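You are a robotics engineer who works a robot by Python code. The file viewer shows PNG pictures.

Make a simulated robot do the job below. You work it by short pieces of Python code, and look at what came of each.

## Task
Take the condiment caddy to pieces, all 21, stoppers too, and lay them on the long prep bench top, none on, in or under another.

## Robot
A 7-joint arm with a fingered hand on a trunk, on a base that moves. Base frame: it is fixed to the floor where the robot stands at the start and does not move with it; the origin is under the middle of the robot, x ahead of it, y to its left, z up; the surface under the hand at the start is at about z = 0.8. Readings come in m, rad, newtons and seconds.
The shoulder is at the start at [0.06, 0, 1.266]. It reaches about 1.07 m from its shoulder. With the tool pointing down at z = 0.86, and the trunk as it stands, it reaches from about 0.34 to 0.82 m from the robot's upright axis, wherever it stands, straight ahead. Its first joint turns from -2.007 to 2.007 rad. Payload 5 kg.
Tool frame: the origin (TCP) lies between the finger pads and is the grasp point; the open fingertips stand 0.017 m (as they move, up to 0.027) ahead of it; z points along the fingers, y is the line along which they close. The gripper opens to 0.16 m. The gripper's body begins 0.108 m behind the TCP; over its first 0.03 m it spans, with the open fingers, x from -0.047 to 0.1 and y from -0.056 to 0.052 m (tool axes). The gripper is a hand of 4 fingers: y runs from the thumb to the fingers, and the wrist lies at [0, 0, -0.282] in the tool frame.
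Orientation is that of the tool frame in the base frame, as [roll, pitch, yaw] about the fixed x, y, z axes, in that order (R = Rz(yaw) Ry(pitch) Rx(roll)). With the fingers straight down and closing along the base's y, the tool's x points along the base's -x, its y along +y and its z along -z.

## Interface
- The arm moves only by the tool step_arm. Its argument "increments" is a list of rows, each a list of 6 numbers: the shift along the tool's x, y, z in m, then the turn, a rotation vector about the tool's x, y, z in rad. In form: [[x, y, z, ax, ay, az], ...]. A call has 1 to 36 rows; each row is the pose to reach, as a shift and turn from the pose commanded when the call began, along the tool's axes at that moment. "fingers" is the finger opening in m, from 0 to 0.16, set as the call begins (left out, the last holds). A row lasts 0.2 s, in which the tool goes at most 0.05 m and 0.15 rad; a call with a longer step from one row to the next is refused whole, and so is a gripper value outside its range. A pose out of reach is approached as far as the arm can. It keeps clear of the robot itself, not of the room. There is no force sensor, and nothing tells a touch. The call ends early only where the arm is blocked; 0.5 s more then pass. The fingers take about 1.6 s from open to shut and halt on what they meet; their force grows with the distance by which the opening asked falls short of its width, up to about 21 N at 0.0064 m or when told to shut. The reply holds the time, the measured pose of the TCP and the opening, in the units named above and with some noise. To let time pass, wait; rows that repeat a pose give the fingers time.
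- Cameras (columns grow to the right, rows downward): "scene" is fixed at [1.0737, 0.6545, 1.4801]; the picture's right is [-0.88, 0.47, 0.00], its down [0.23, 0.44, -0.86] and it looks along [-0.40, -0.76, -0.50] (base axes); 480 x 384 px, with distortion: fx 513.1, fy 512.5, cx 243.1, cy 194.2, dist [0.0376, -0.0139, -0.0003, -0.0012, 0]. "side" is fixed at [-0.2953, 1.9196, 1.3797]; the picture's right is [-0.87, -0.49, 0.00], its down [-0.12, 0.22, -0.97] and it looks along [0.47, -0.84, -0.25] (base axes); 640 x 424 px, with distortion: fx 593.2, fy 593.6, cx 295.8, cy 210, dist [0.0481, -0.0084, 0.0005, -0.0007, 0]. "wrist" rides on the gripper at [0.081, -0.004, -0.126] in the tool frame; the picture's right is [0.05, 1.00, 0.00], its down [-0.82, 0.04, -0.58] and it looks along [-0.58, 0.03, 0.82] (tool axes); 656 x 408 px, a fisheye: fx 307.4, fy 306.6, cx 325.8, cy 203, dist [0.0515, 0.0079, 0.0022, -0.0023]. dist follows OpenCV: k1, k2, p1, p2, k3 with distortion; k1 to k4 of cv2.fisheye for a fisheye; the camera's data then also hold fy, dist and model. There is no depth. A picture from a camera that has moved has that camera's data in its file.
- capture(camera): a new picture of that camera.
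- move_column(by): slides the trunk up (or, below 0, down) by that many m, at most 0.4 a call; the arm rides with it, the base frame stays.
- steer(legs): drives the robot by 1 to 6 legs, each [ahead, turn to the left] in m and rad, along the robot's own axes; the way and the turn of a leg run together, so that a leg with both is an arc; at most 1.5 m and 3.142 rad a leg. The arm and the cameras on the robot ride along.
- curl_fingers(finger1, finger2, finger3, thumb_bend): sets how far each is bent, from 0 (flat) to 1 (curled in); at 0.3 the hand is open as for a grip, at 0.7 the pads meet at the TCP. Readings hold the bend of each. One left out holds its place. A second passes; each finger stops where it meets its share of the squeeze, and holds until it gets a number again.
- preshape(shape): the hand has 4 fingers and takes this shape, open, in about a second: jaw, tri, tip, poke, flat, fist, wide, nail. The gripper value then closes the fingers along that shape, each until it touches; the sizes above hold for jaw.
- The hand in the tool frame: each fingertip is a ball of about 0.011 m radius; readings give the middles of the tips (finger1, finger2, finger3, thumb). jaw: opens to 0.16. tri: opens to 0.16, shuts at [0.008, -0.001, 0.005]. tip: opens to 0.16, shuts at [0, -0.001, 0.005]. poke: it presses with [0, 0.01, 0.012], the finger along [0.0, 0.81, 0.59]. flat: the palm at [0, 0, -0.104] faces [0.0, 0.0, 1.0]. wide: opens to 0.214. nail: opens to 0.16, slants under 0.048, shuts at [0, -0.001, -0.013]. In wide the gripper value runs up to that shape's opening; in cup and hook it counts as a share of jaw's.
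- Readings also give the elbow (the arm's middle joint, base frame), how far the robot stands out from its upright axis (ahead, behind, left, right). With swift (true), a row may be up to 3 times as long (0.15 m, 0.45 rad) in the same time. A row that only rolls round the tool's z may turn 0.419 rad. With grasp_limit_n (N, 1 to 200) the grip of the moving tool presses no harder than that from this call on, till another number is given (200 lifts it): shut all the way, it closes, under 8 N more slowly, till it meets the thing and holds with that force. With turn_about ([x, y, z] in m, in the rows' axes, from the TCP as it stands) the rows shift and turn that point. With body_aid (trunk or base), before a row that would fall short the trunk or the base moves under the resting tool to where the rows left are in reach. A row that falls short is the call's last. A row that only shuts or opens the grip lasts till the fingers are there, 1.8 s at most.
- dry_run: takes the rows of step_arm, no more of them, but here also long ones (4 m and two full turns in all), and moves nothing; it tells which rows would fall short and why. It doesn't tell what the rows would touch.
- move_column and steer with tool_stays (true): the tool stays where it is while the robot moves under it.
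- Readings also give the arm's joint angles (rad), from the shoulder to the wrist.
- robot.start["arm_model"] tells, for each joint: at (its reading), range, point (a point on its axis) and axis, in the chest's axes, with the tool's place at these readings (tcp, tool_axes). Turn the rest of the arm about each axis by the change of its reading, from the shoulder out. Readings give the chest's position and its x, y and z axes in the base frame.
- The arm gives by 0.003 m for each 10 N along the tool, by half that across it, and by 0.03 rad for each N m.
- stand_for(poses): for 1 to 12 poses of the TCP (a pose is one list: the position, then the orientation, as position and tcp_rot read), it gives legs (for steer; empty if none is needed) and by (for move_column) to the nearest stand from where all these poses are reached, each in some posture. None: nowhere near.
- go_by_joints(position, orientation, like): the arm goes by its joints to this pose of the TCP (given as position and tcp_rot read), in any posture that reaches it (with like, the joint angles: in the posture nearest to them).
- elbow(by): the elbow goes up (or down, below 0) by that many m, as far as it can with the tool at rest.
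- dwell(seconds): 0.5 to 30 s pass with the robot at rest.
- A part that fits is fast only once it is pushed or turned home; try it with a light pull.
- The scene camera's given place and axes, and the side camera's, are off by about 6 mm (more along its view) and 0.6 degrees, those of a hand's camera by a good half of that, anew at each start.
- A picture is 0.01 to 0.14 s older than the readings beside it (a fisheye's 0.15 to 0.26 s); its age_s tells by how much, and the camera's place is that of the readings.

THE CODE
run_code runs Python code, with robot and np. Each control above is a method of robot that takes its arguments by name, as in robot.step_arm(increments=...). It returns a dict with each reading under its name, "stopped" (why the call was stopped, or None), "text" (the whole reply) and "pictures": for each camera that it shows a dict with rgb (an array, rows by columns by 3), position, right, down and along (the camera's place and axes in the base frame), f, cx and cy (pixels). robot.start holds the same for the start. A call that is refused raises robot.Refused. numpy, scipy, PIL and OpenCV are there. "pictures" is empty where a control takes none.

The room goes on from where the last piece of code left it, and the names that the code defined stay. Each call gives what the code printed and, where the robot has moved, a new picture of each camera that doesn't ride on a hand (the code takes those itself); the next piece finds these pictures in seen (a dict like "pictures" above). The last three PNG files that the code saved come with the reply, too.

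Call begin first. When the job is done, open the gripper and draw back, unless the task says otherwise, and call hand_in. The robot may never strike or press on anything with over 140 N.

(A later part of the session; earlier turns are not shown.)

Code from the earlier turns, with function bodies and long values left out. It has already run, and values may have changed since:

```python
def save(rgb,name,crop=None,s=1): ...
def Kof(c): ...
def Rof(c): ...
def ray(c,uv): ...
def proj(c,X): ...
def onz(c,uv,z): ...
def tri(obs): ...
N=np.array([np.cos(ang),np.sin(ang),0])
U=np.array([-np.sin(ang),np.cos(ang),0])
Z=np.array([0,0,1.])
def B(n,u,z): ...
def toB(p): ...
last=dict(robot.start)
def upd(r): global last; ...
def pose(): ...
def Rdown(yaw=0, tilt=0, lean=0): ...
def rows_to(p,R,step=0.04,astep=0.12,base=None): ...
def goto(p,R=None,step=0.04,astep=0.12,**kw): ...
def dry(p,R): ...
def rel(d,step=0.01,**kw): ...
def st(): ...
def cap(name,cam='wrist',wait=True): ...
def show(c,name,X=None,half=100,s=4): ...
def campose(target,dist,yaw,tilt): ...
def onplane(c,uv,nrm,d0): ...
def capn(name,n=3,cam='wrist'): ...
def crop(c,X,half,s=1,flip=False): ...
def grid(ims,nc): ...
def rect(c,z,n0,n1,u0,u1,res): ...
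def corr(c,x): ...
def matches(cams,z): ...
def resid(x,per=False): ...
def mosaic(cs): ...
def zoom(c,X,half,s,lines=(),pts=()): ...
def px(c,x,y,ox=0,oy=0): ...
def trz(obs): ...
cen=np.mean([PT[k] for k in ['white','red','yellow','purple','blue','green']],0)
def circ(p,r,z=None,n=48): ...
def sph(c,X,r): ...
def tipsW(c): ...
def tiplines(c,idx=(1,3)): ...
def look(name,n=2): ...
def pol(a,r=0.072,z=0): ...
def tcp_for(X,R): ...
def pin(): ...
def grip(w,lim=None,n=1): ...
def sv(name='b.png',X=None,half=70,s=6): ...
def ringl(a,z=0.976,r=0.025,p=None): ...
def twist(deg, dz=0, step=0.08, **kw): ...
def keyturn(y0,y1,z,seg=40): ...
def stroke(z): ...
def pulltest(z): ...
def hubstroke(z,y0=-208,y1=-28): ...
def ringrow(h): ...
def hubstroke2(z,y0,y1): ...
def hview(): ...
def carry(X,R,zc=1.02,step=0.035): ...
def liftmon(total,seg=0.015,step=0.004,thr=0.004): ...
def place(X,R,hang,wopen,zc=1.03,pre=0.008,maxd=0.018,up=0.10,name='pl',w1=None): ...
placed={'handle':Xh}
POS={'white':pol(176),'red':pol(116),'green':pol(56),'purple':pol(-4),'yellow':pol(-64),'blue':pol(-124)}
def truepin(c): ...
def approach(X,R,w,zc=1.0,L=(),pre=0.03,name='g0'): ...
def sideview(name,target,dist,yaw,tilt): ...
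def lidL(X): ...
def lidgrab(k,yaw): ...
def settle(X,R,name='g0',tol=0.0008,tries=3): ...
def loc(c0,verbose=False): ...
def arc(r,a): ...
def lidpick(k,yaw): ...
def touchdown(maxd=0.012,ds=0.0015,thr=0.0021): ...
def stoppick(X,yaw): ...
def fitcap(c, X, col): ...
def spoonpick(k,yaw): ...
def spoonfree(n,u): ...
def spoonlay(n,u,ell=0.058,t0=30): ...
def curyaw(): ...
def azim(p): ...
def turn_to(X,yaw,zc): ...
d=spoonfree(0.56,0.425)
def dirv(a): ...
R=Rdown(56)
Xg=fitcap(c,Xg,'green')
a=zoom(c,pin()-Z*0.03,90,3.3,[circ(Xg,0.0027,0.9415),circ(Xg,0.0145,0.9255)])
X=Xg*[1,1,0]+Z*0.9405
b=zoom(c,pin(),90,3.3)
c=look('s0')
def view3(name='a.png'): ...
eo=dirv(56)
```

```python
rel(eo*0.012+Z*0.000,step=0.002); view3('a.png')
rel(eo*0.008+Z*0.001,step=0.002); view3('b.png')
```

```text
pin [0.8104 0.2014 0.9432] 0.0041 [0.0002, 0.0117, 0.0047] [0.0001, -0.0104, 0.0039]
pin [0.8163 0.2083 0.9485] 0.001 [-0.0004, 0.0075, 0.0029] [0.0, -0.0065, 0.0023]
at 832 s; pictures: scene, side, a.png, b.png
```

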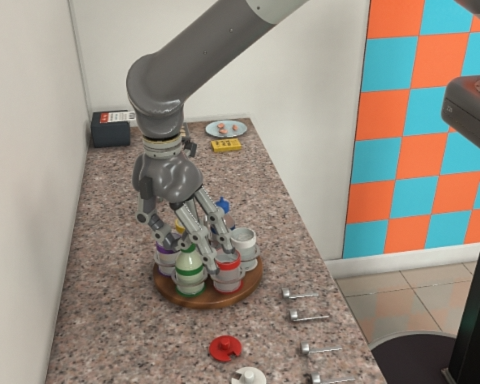

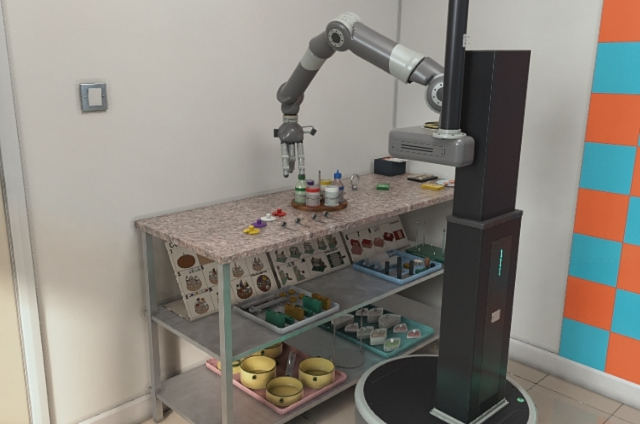

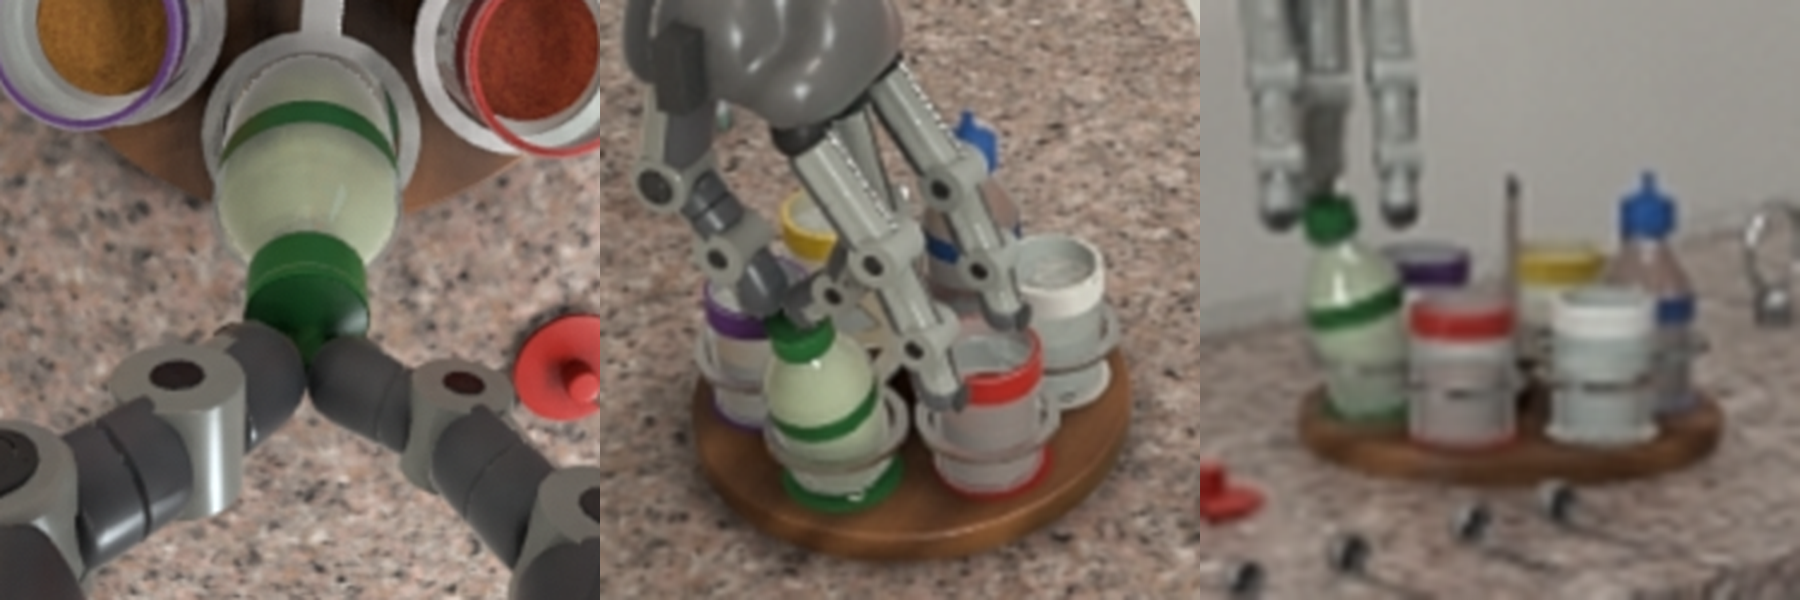

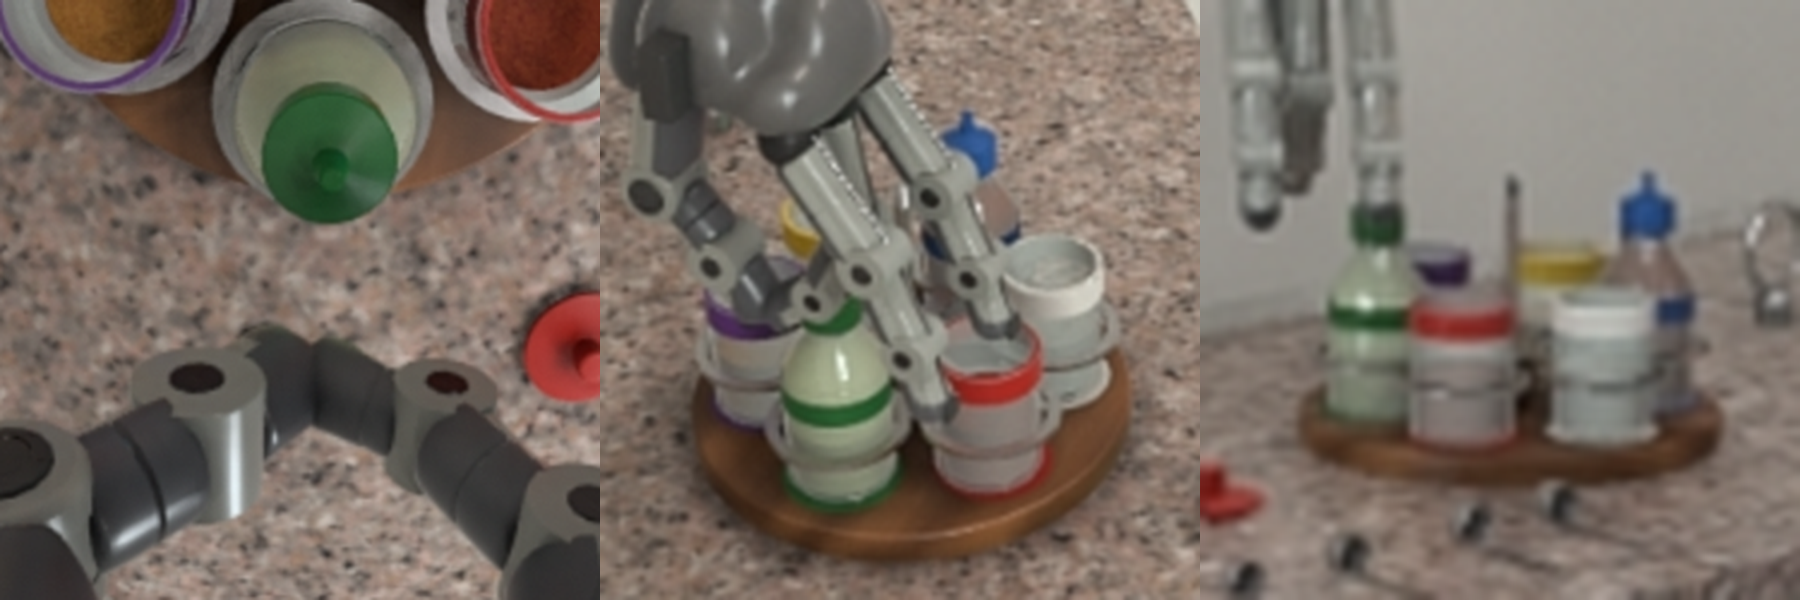

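```python
grip(0.042,200,2); rel(Z*0.03,step=0.015)
goto(tcp_for(Xg*[1,1,0]+Z*0.975,R),R,step=0.015)
def rimgrab(X0,col,R,z=0.927,F=12):
    c=look('s1'); X0=fitcap(c,X0,col); print(toB(X0))
    a=zoom(c,pin()-Z*0.03,90,3.3,[circ(X0,0.0027,0.9415),circ(X0,0.0145,0.9255)])
    X=X0*[1,1,0]+Z*z
    goto(tcp_for(X+Z*0.014,R),R,step=0.015)
    c=settle(X+Z*0.014,R,tries=1); rel(X-truepin(c),step=0.004)
    c=settle(X,R,tries=4,tol=0.001); b=zoom(c,pin(),90,3.3)
    grip(0.0,F,5); print(last['gripper_width'],last['fingertips']); st()
    c=look('s0'); print(toB(truepin(c))); save(np.hstack([a,b,zoom(c,pin(),90,3.3)]),'b.png'); return X0
Xg=rimgrab(Xg,'green',R)
rel(Z*0.002); rel(eo*0.024+Z*0.001,step=0.002); view3()
```

```text
[0.7912 0.1772 0.941 ]
settled err mm [-1.111  -0.8135  2.2195]
settled err mm [0.4013 0.5694 0.4273]
0.0256 [[0.0297, 0.0981, 0.0043], [-0.0002, 0.0222, 0.0057], [-0.0298, 0.099, 0.0029], [0.0006, -0.0246, 0.0038]]
t 842.3 B [0.792  0.1792 0.9302] w 0.0256 bend [0.24, 0.64, 0.24, 0.63] q [-0.372, 0.962, -0.471, 1.504, -2.347, -0.941, 0.532]
[0.7915 0.1778 0.9269]
pin [0.8027 0.1966 0.9304] 0.0252 [-0.0002, 0.0222, 0.0057] [0.0006, -0.0246, 0.0038]
at 847 s; pictures: scene, side, b.png, a.png
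```

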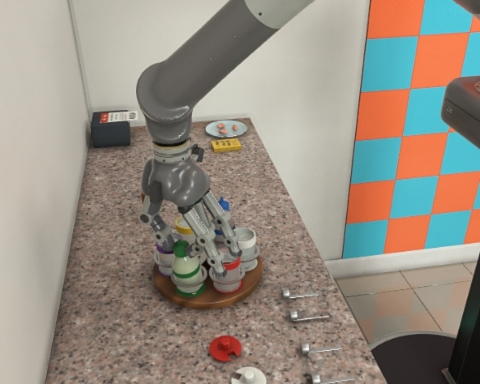

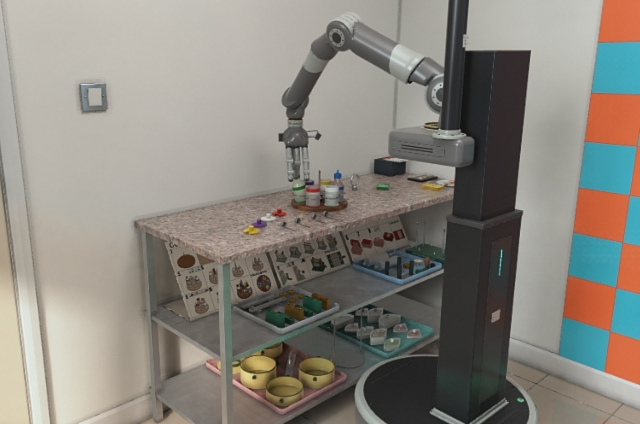

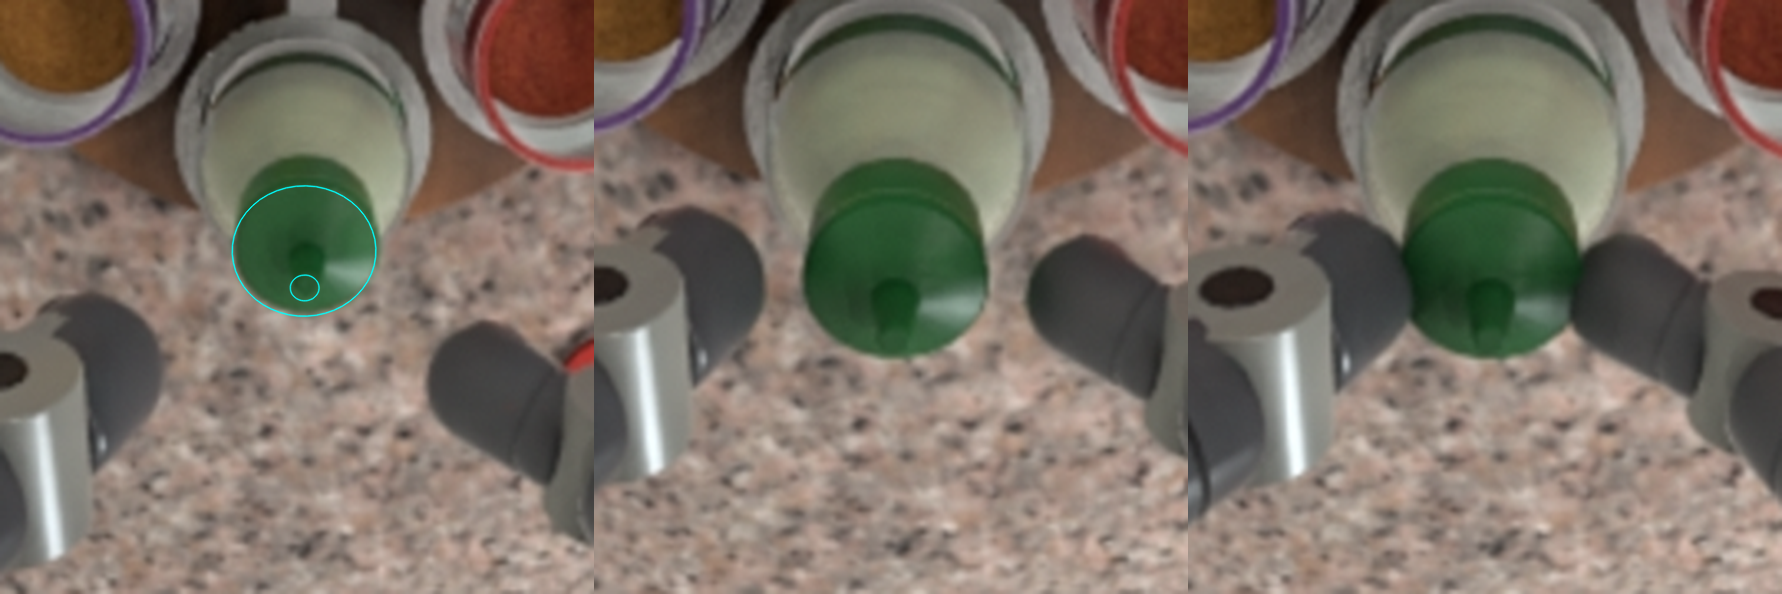

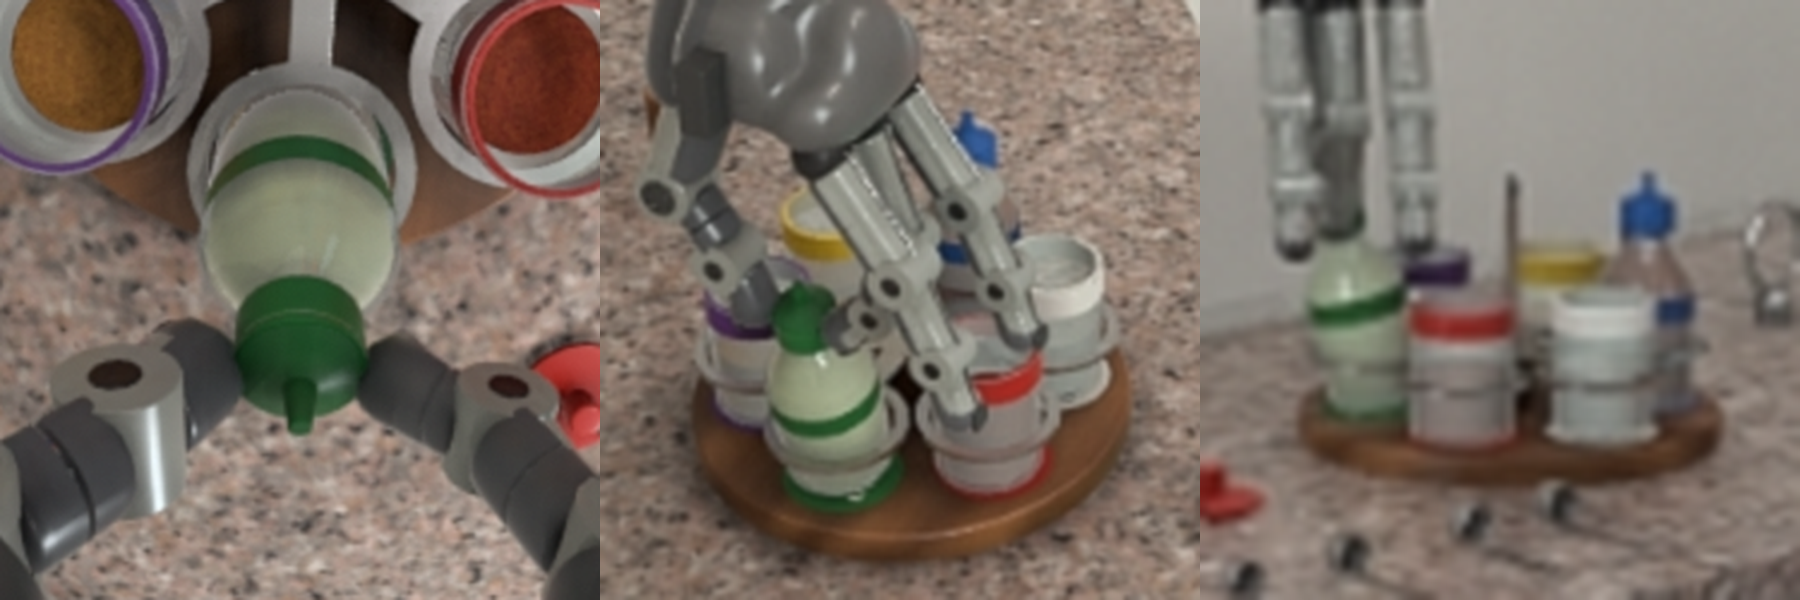

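```python
rel(eo*0.006,step=0.002); view3('a.png')
rel(eo*0.004+Z*0.001,step=0.001); view3('b.png')
```

```text
pin [0.8079 0.2006 0.9302] 0.0255 [-0.0002, 0.0222, 0.0057] [0.0006, -0.0246, 0.0038]
pin [0.8087 0.2064 0.9311] 0.0255 [-0.0002, 0.0222, 0.0057] [0.0006, -0.0246, 0.0038]
at 851 s; pictures: scene, side, a.png, b.png
```

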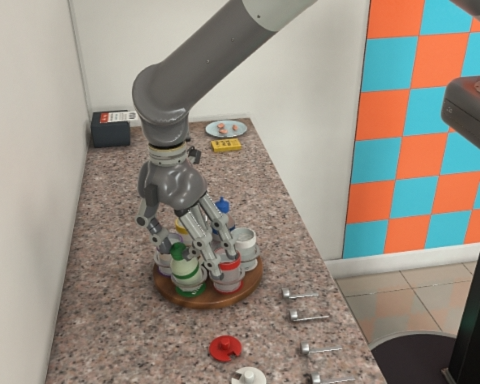

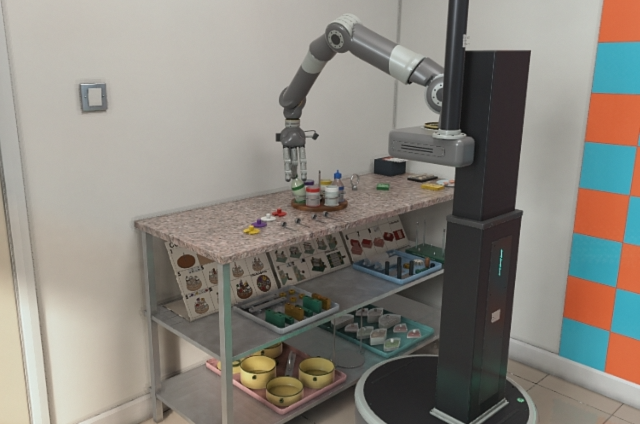

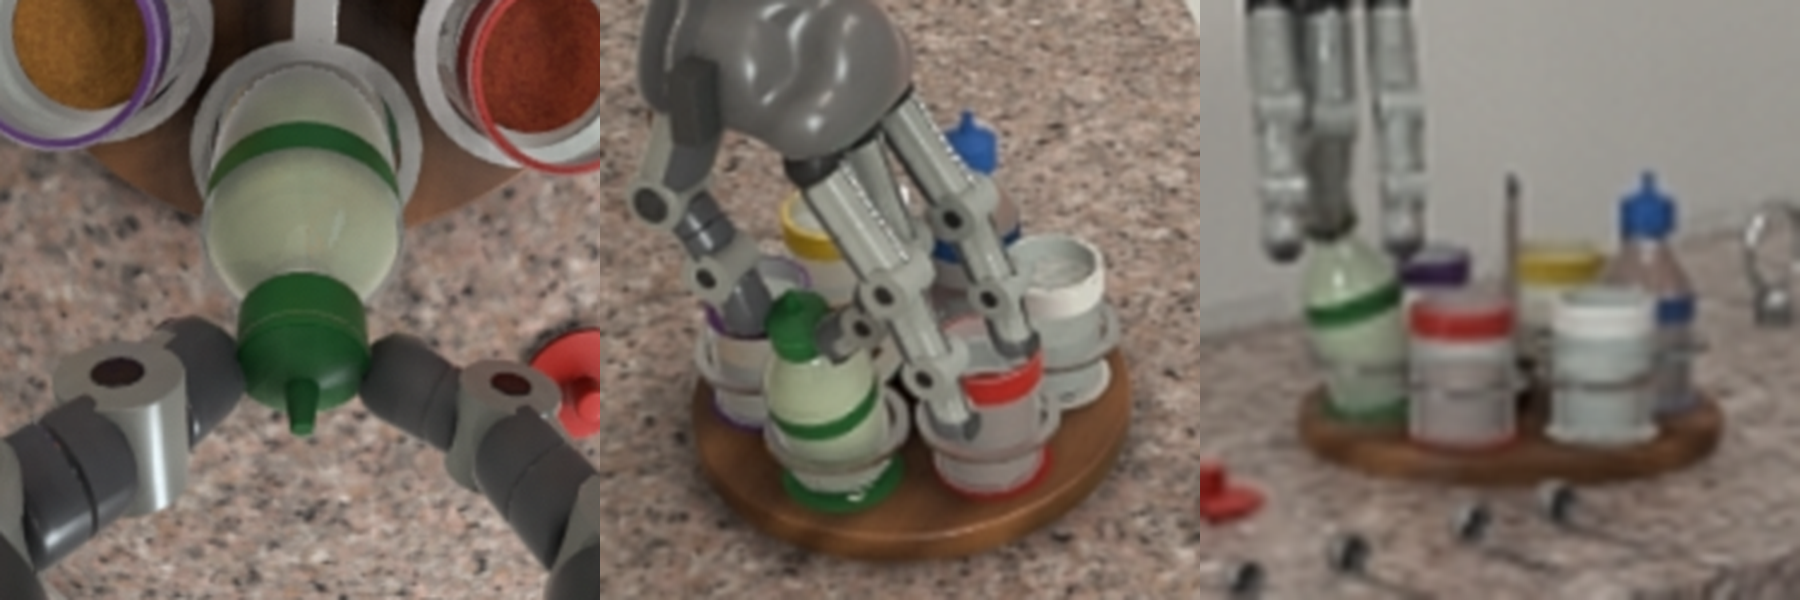

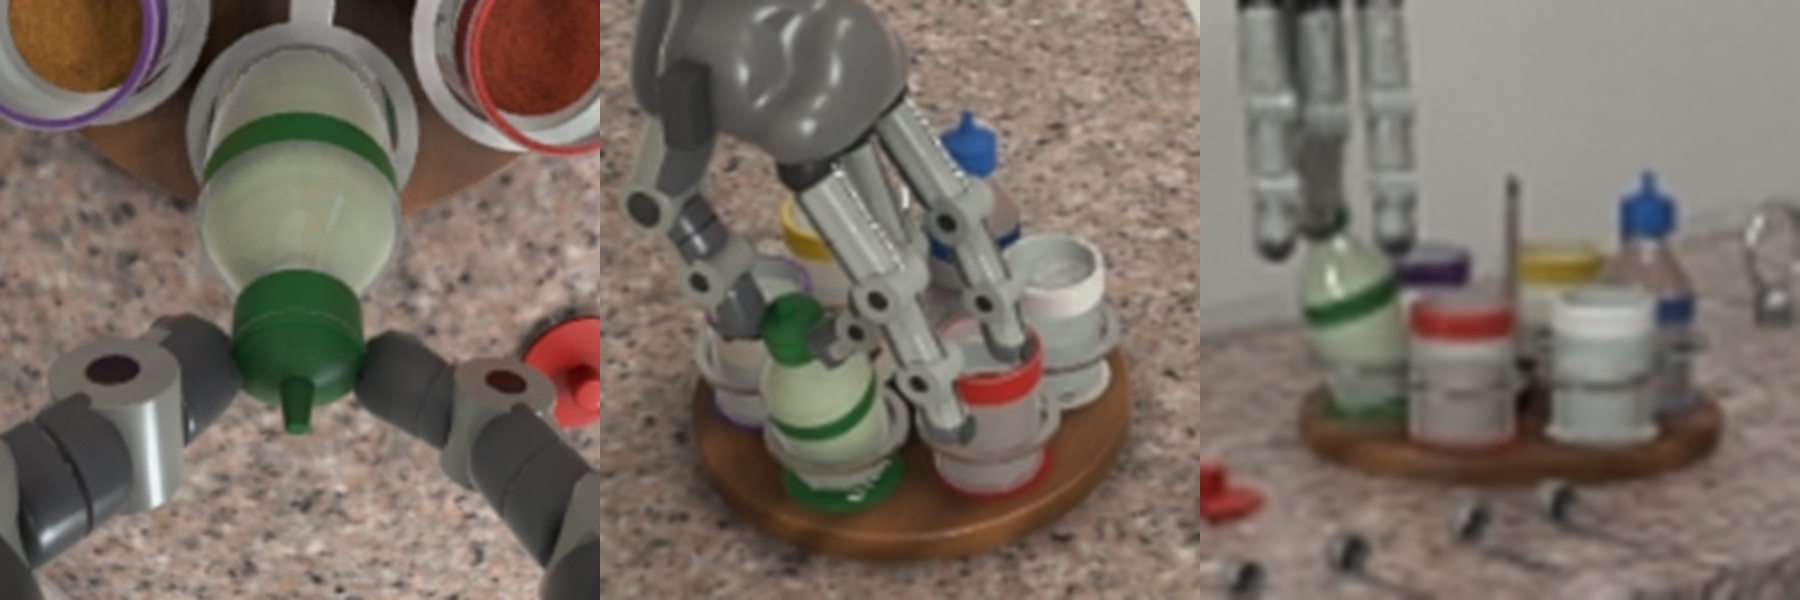

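```python
rel(eo*0.004-Z*0.001,step=0.001); view3('a.png')
rel(eo*0.004-Z*0.000,step=0.001); view3('b.png')
```

```text
pin [0.8103 0.2086 0.93  ] 0.0255 [-0.0002, 0.0222, 0.0057] [0.0006, -0.0246, 0.0038]
pin [0.813  0.2092 0.9304] 0.0255 [-0.0002, 0.0222, 0.0057] [0.0006, -0.0246, 0.0038]
at 854 s; pictures: scene, side, a.png, b.png
```

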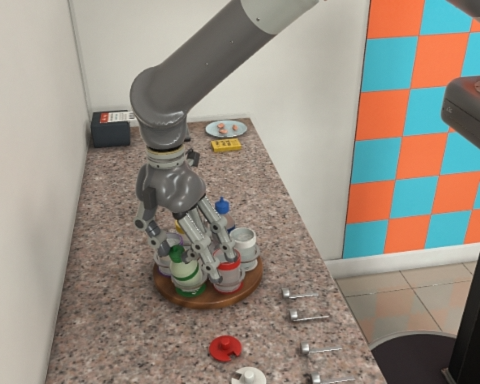

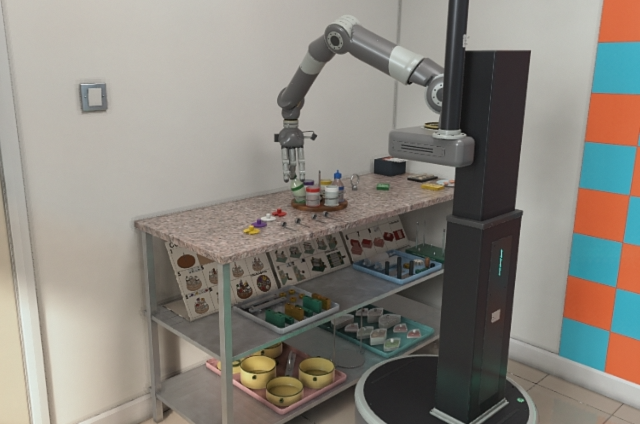

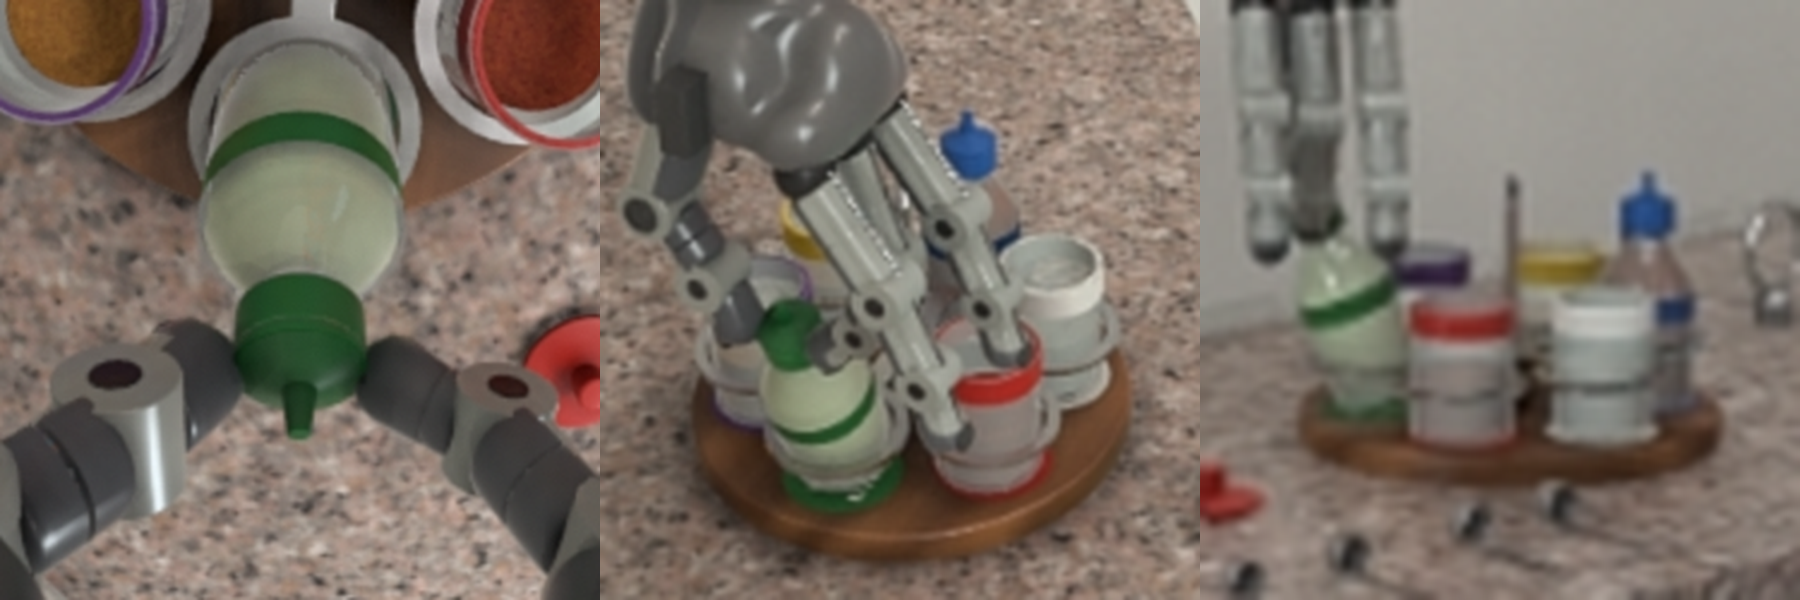

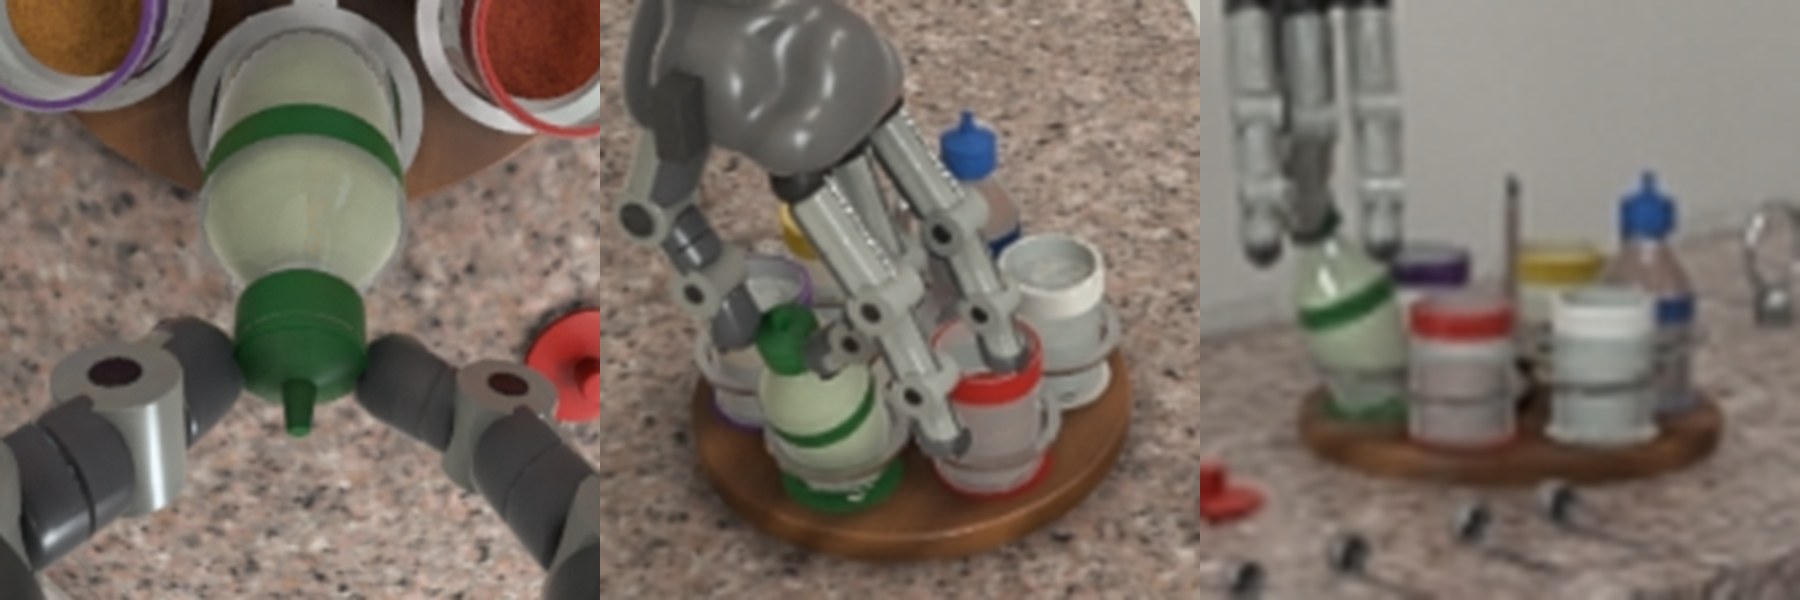

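```python
rel(eo*0.004+Z*0.001,step=0.001); view3('a.png')
rel(eo*0.004+Z*0.001,step=0.001); view3('b.png')
```

```text
pin [0.817  0.2154 0.9294] 0.0256 [-0.0002, 0.0222, 0.0057] [0.0006, -0.0246, 0.0038]
pin [0.8187 0.2187 0.9332] 0.0256 [-0.0002, 0.0222, 0.0057] [0.0006, -0.0246, 0.0038]
at 858 s; pictures: scene, side, a.png, b.png
```

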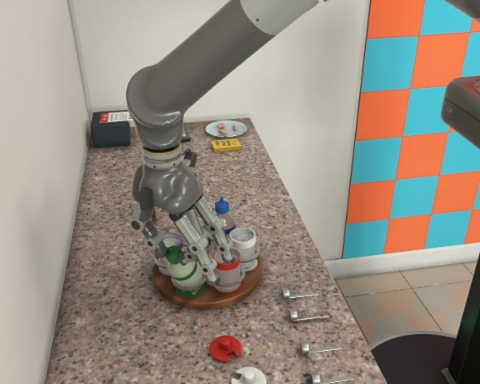

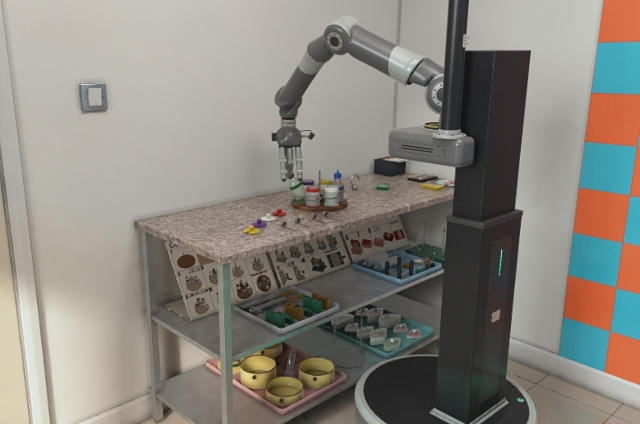

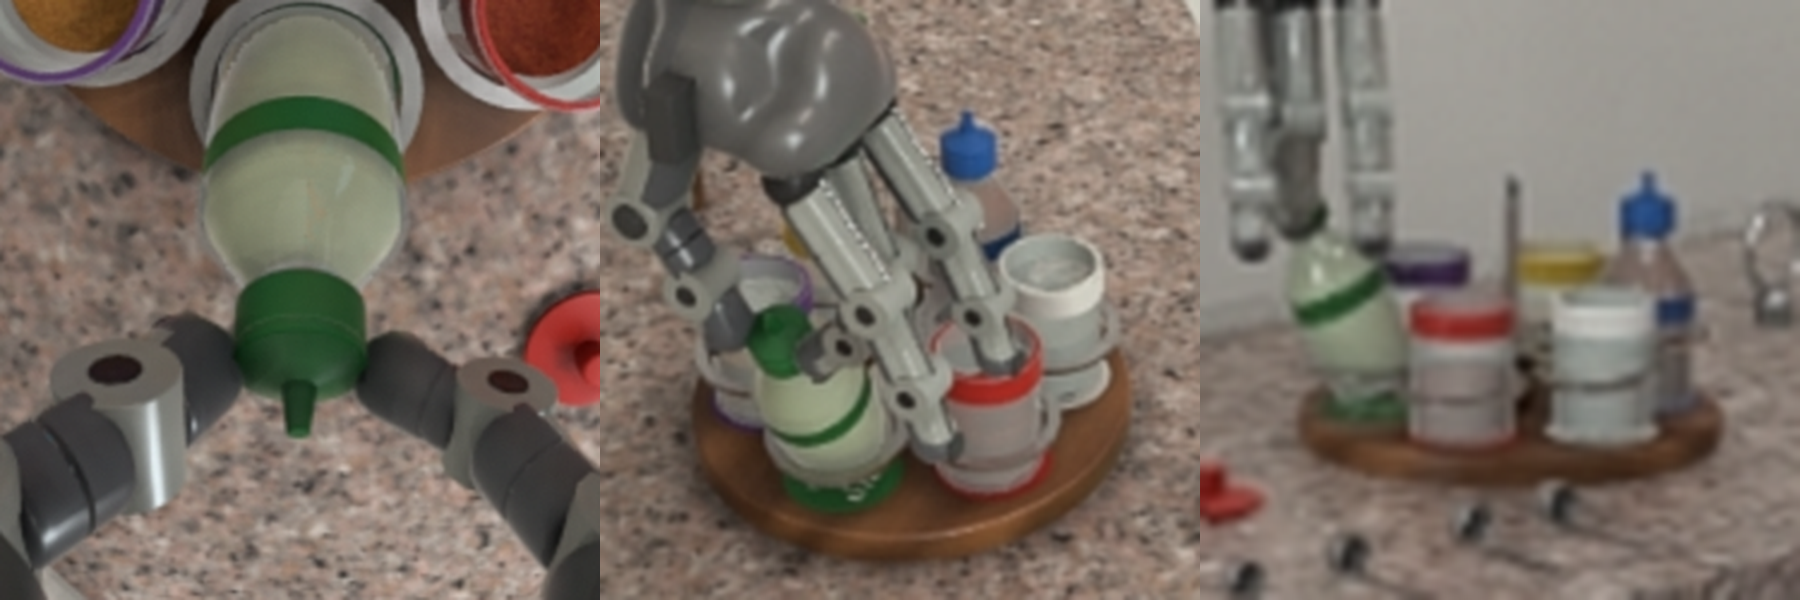

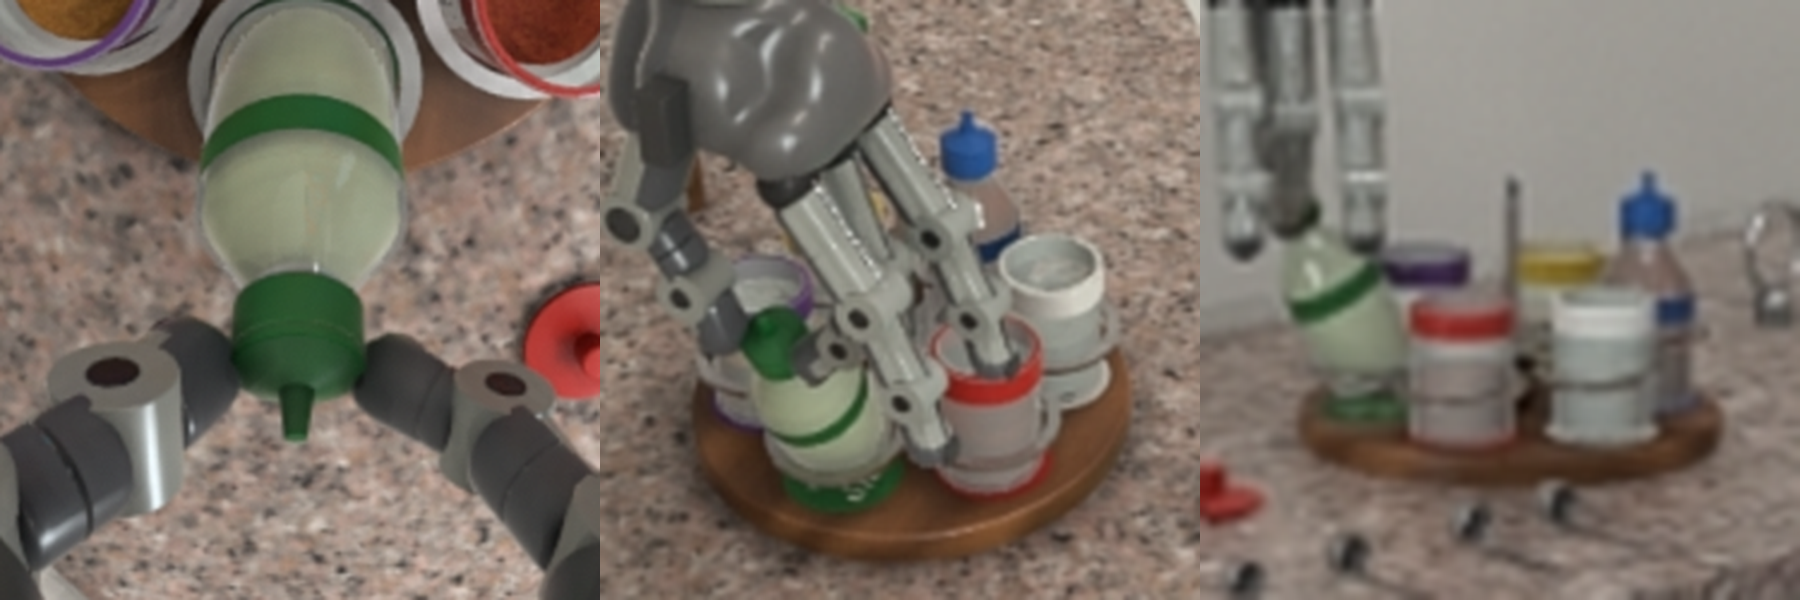

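```python
rel(-eo*0.010+Z*0.001,step=0.002); view3('a.png')
c=look('s0'); Xt=POS['green']+Z*0.936; d=Xt-truepin(c)
rel(d,step=0.003); view3('b.png')
```

```text
pin [0.8137 0.2099 0.9329] 0.0256 [-0.0002, 0.0222, 0.0057] [0.0006, -0.0246, 0.0038]
pin [0.7912 0.1789 0.9337] 0.0256 [-0.0002, 0.0222, 0.0057] [0.0006, -0.0246, 0.0038]
at 864 s; pictures: scene, side, a.png, b.png
```

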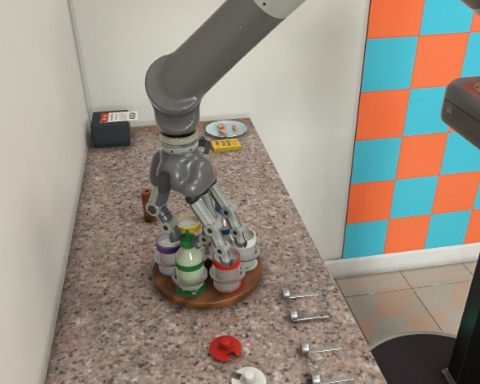

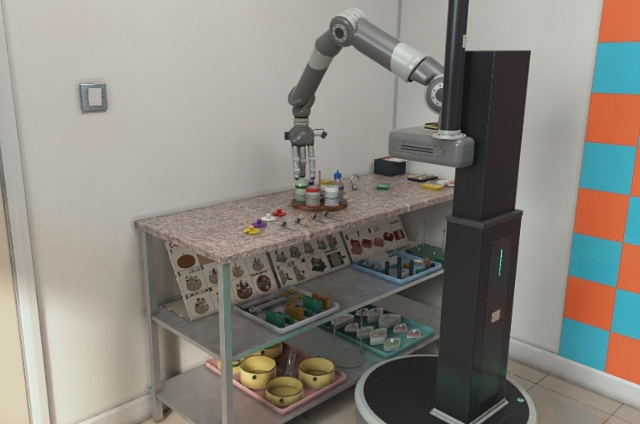

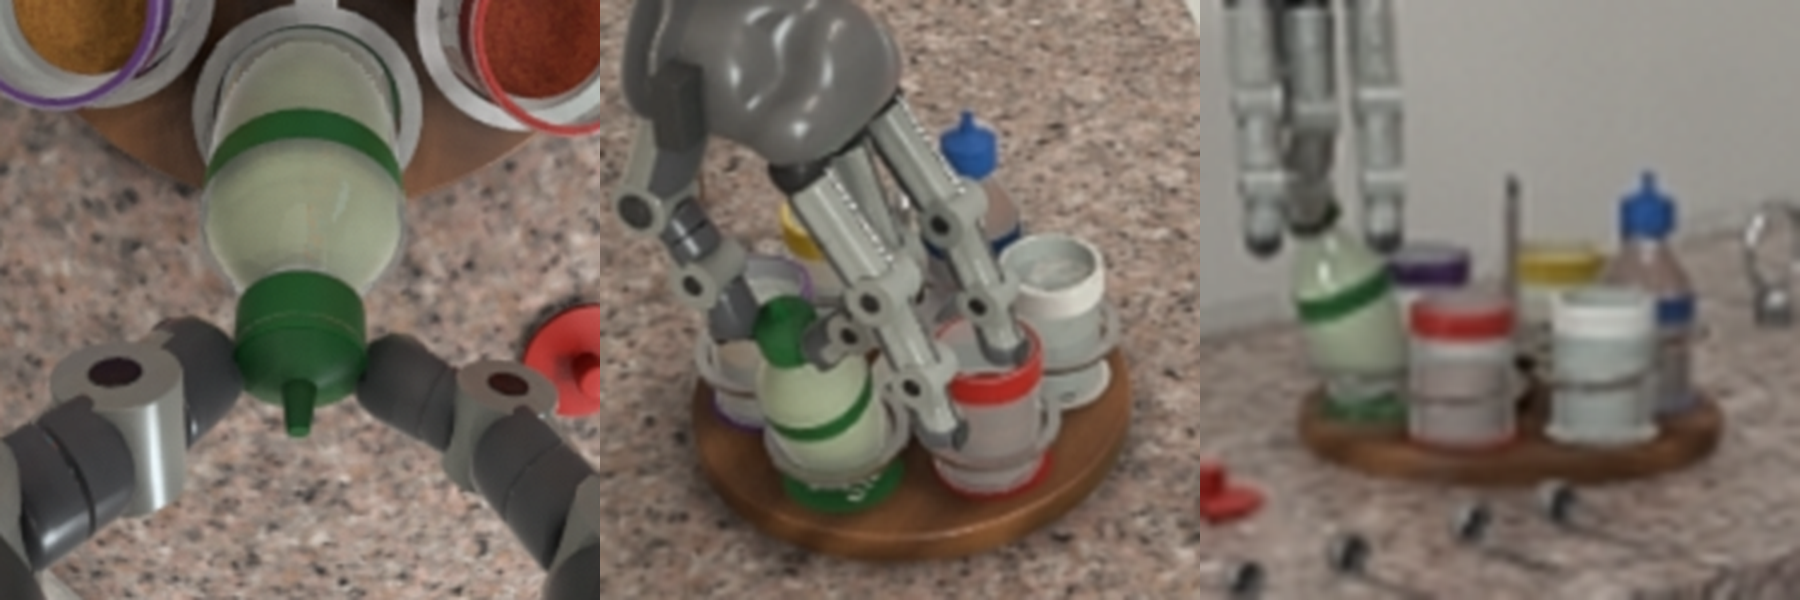

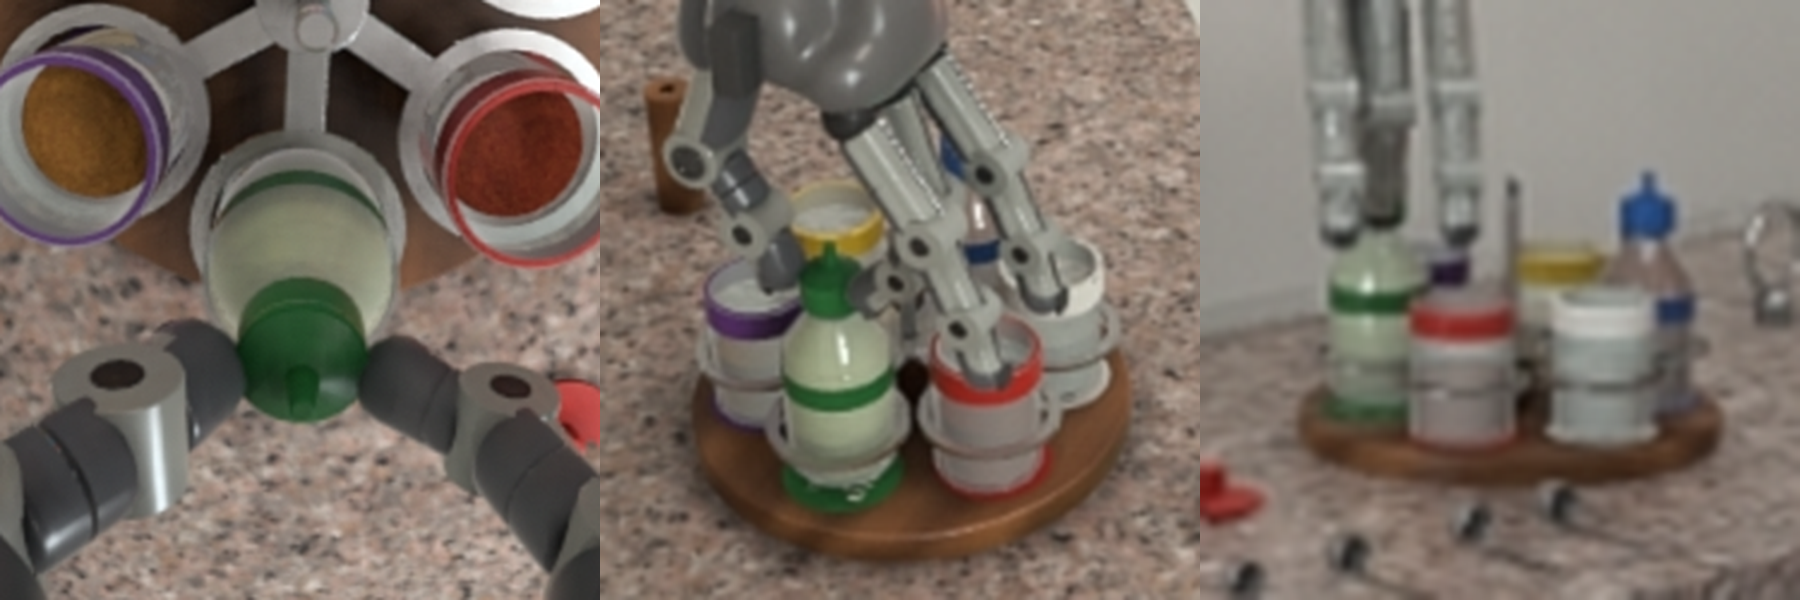

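```python
def leanto(a,r,z,step=0.002):
    c=look('s0'); rel(pol(a,r,z)-truepin(c),step=step)
leanto(56,0.072-0.018,0.9305); 
leanto(56,0.072-0.032,0.9285); view3('a.png')
rel(-eo*0.005-Z*0.001,step=0.001); view3('b.png')
```

```text
pin [0.7739 0.1521 0.9309] 0.0257 [-0.0002, 0.0222, 0.0057] [0.0006, -0.0246, 0.0038]
pin [0.7719 0.1511 0.9325] 0.026 [0.0001, 0.0222, 0.0047] [0.0006, -0.0246, 0.0038]
at 871 s; pictures: scene, side, a.png, b.png
```

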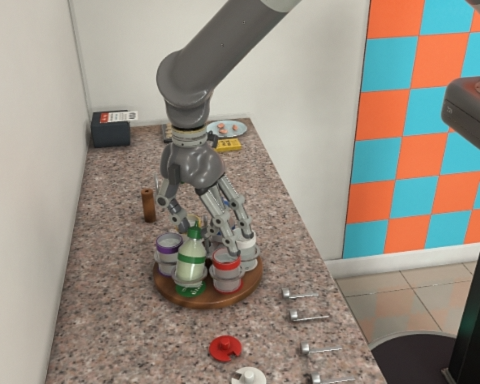

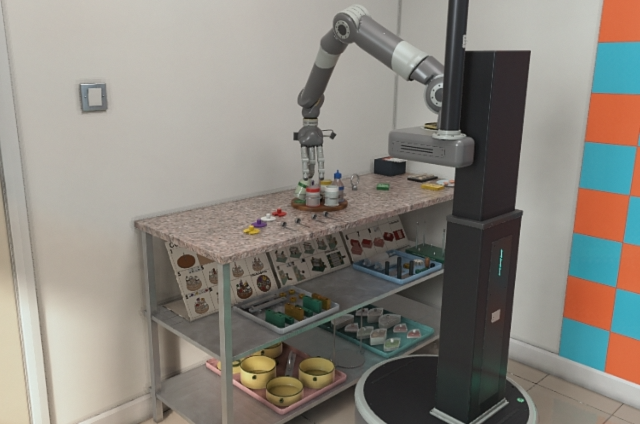

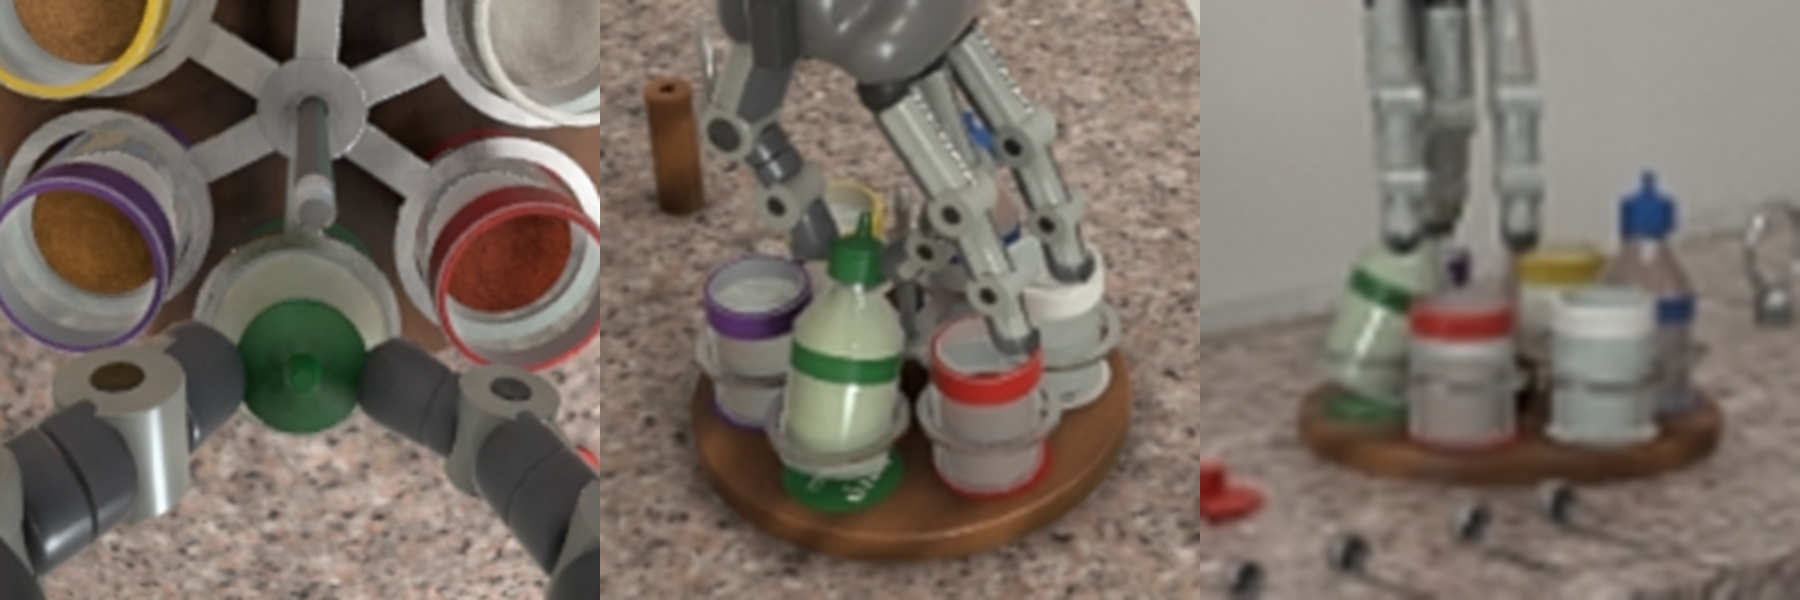

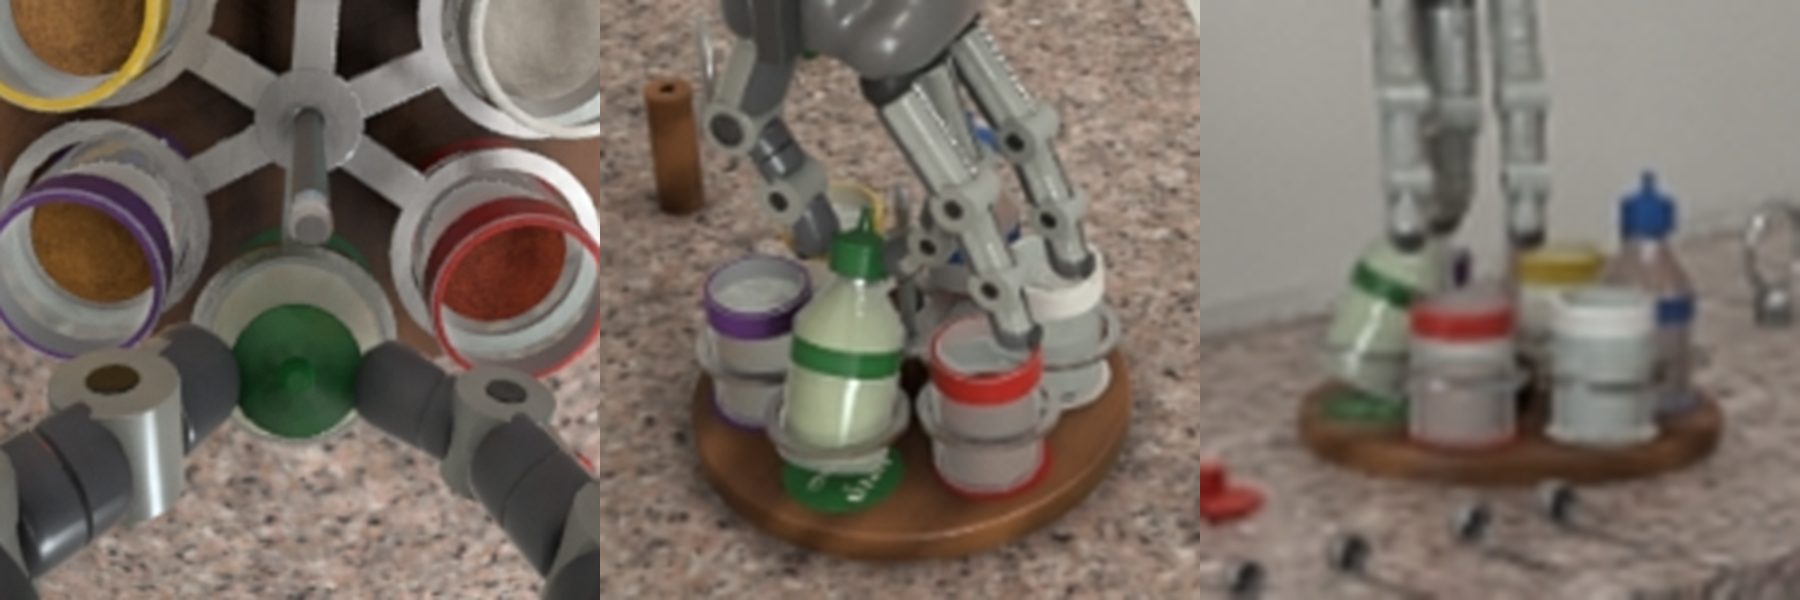

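```python
rel(-Z*0.004,step=0.001); view3('a.png')
rel(-eo*0.004-Z*0.001,step=0.001); view3('b.png')
```

```text
pin [0.7721 0.1513 0.9307] 0.0271 [0.0001, 0.0222, 0.0047] [-0.0012, -0.0242, 0.0045]
pin [0.773  0.149  0.9317] 0.0274 [0.0001, 0.0222, 0.0047] [-0.0006, -0.0242, 0.0032]
at 875 s; pictures: scene, side, a.png, b.png
```

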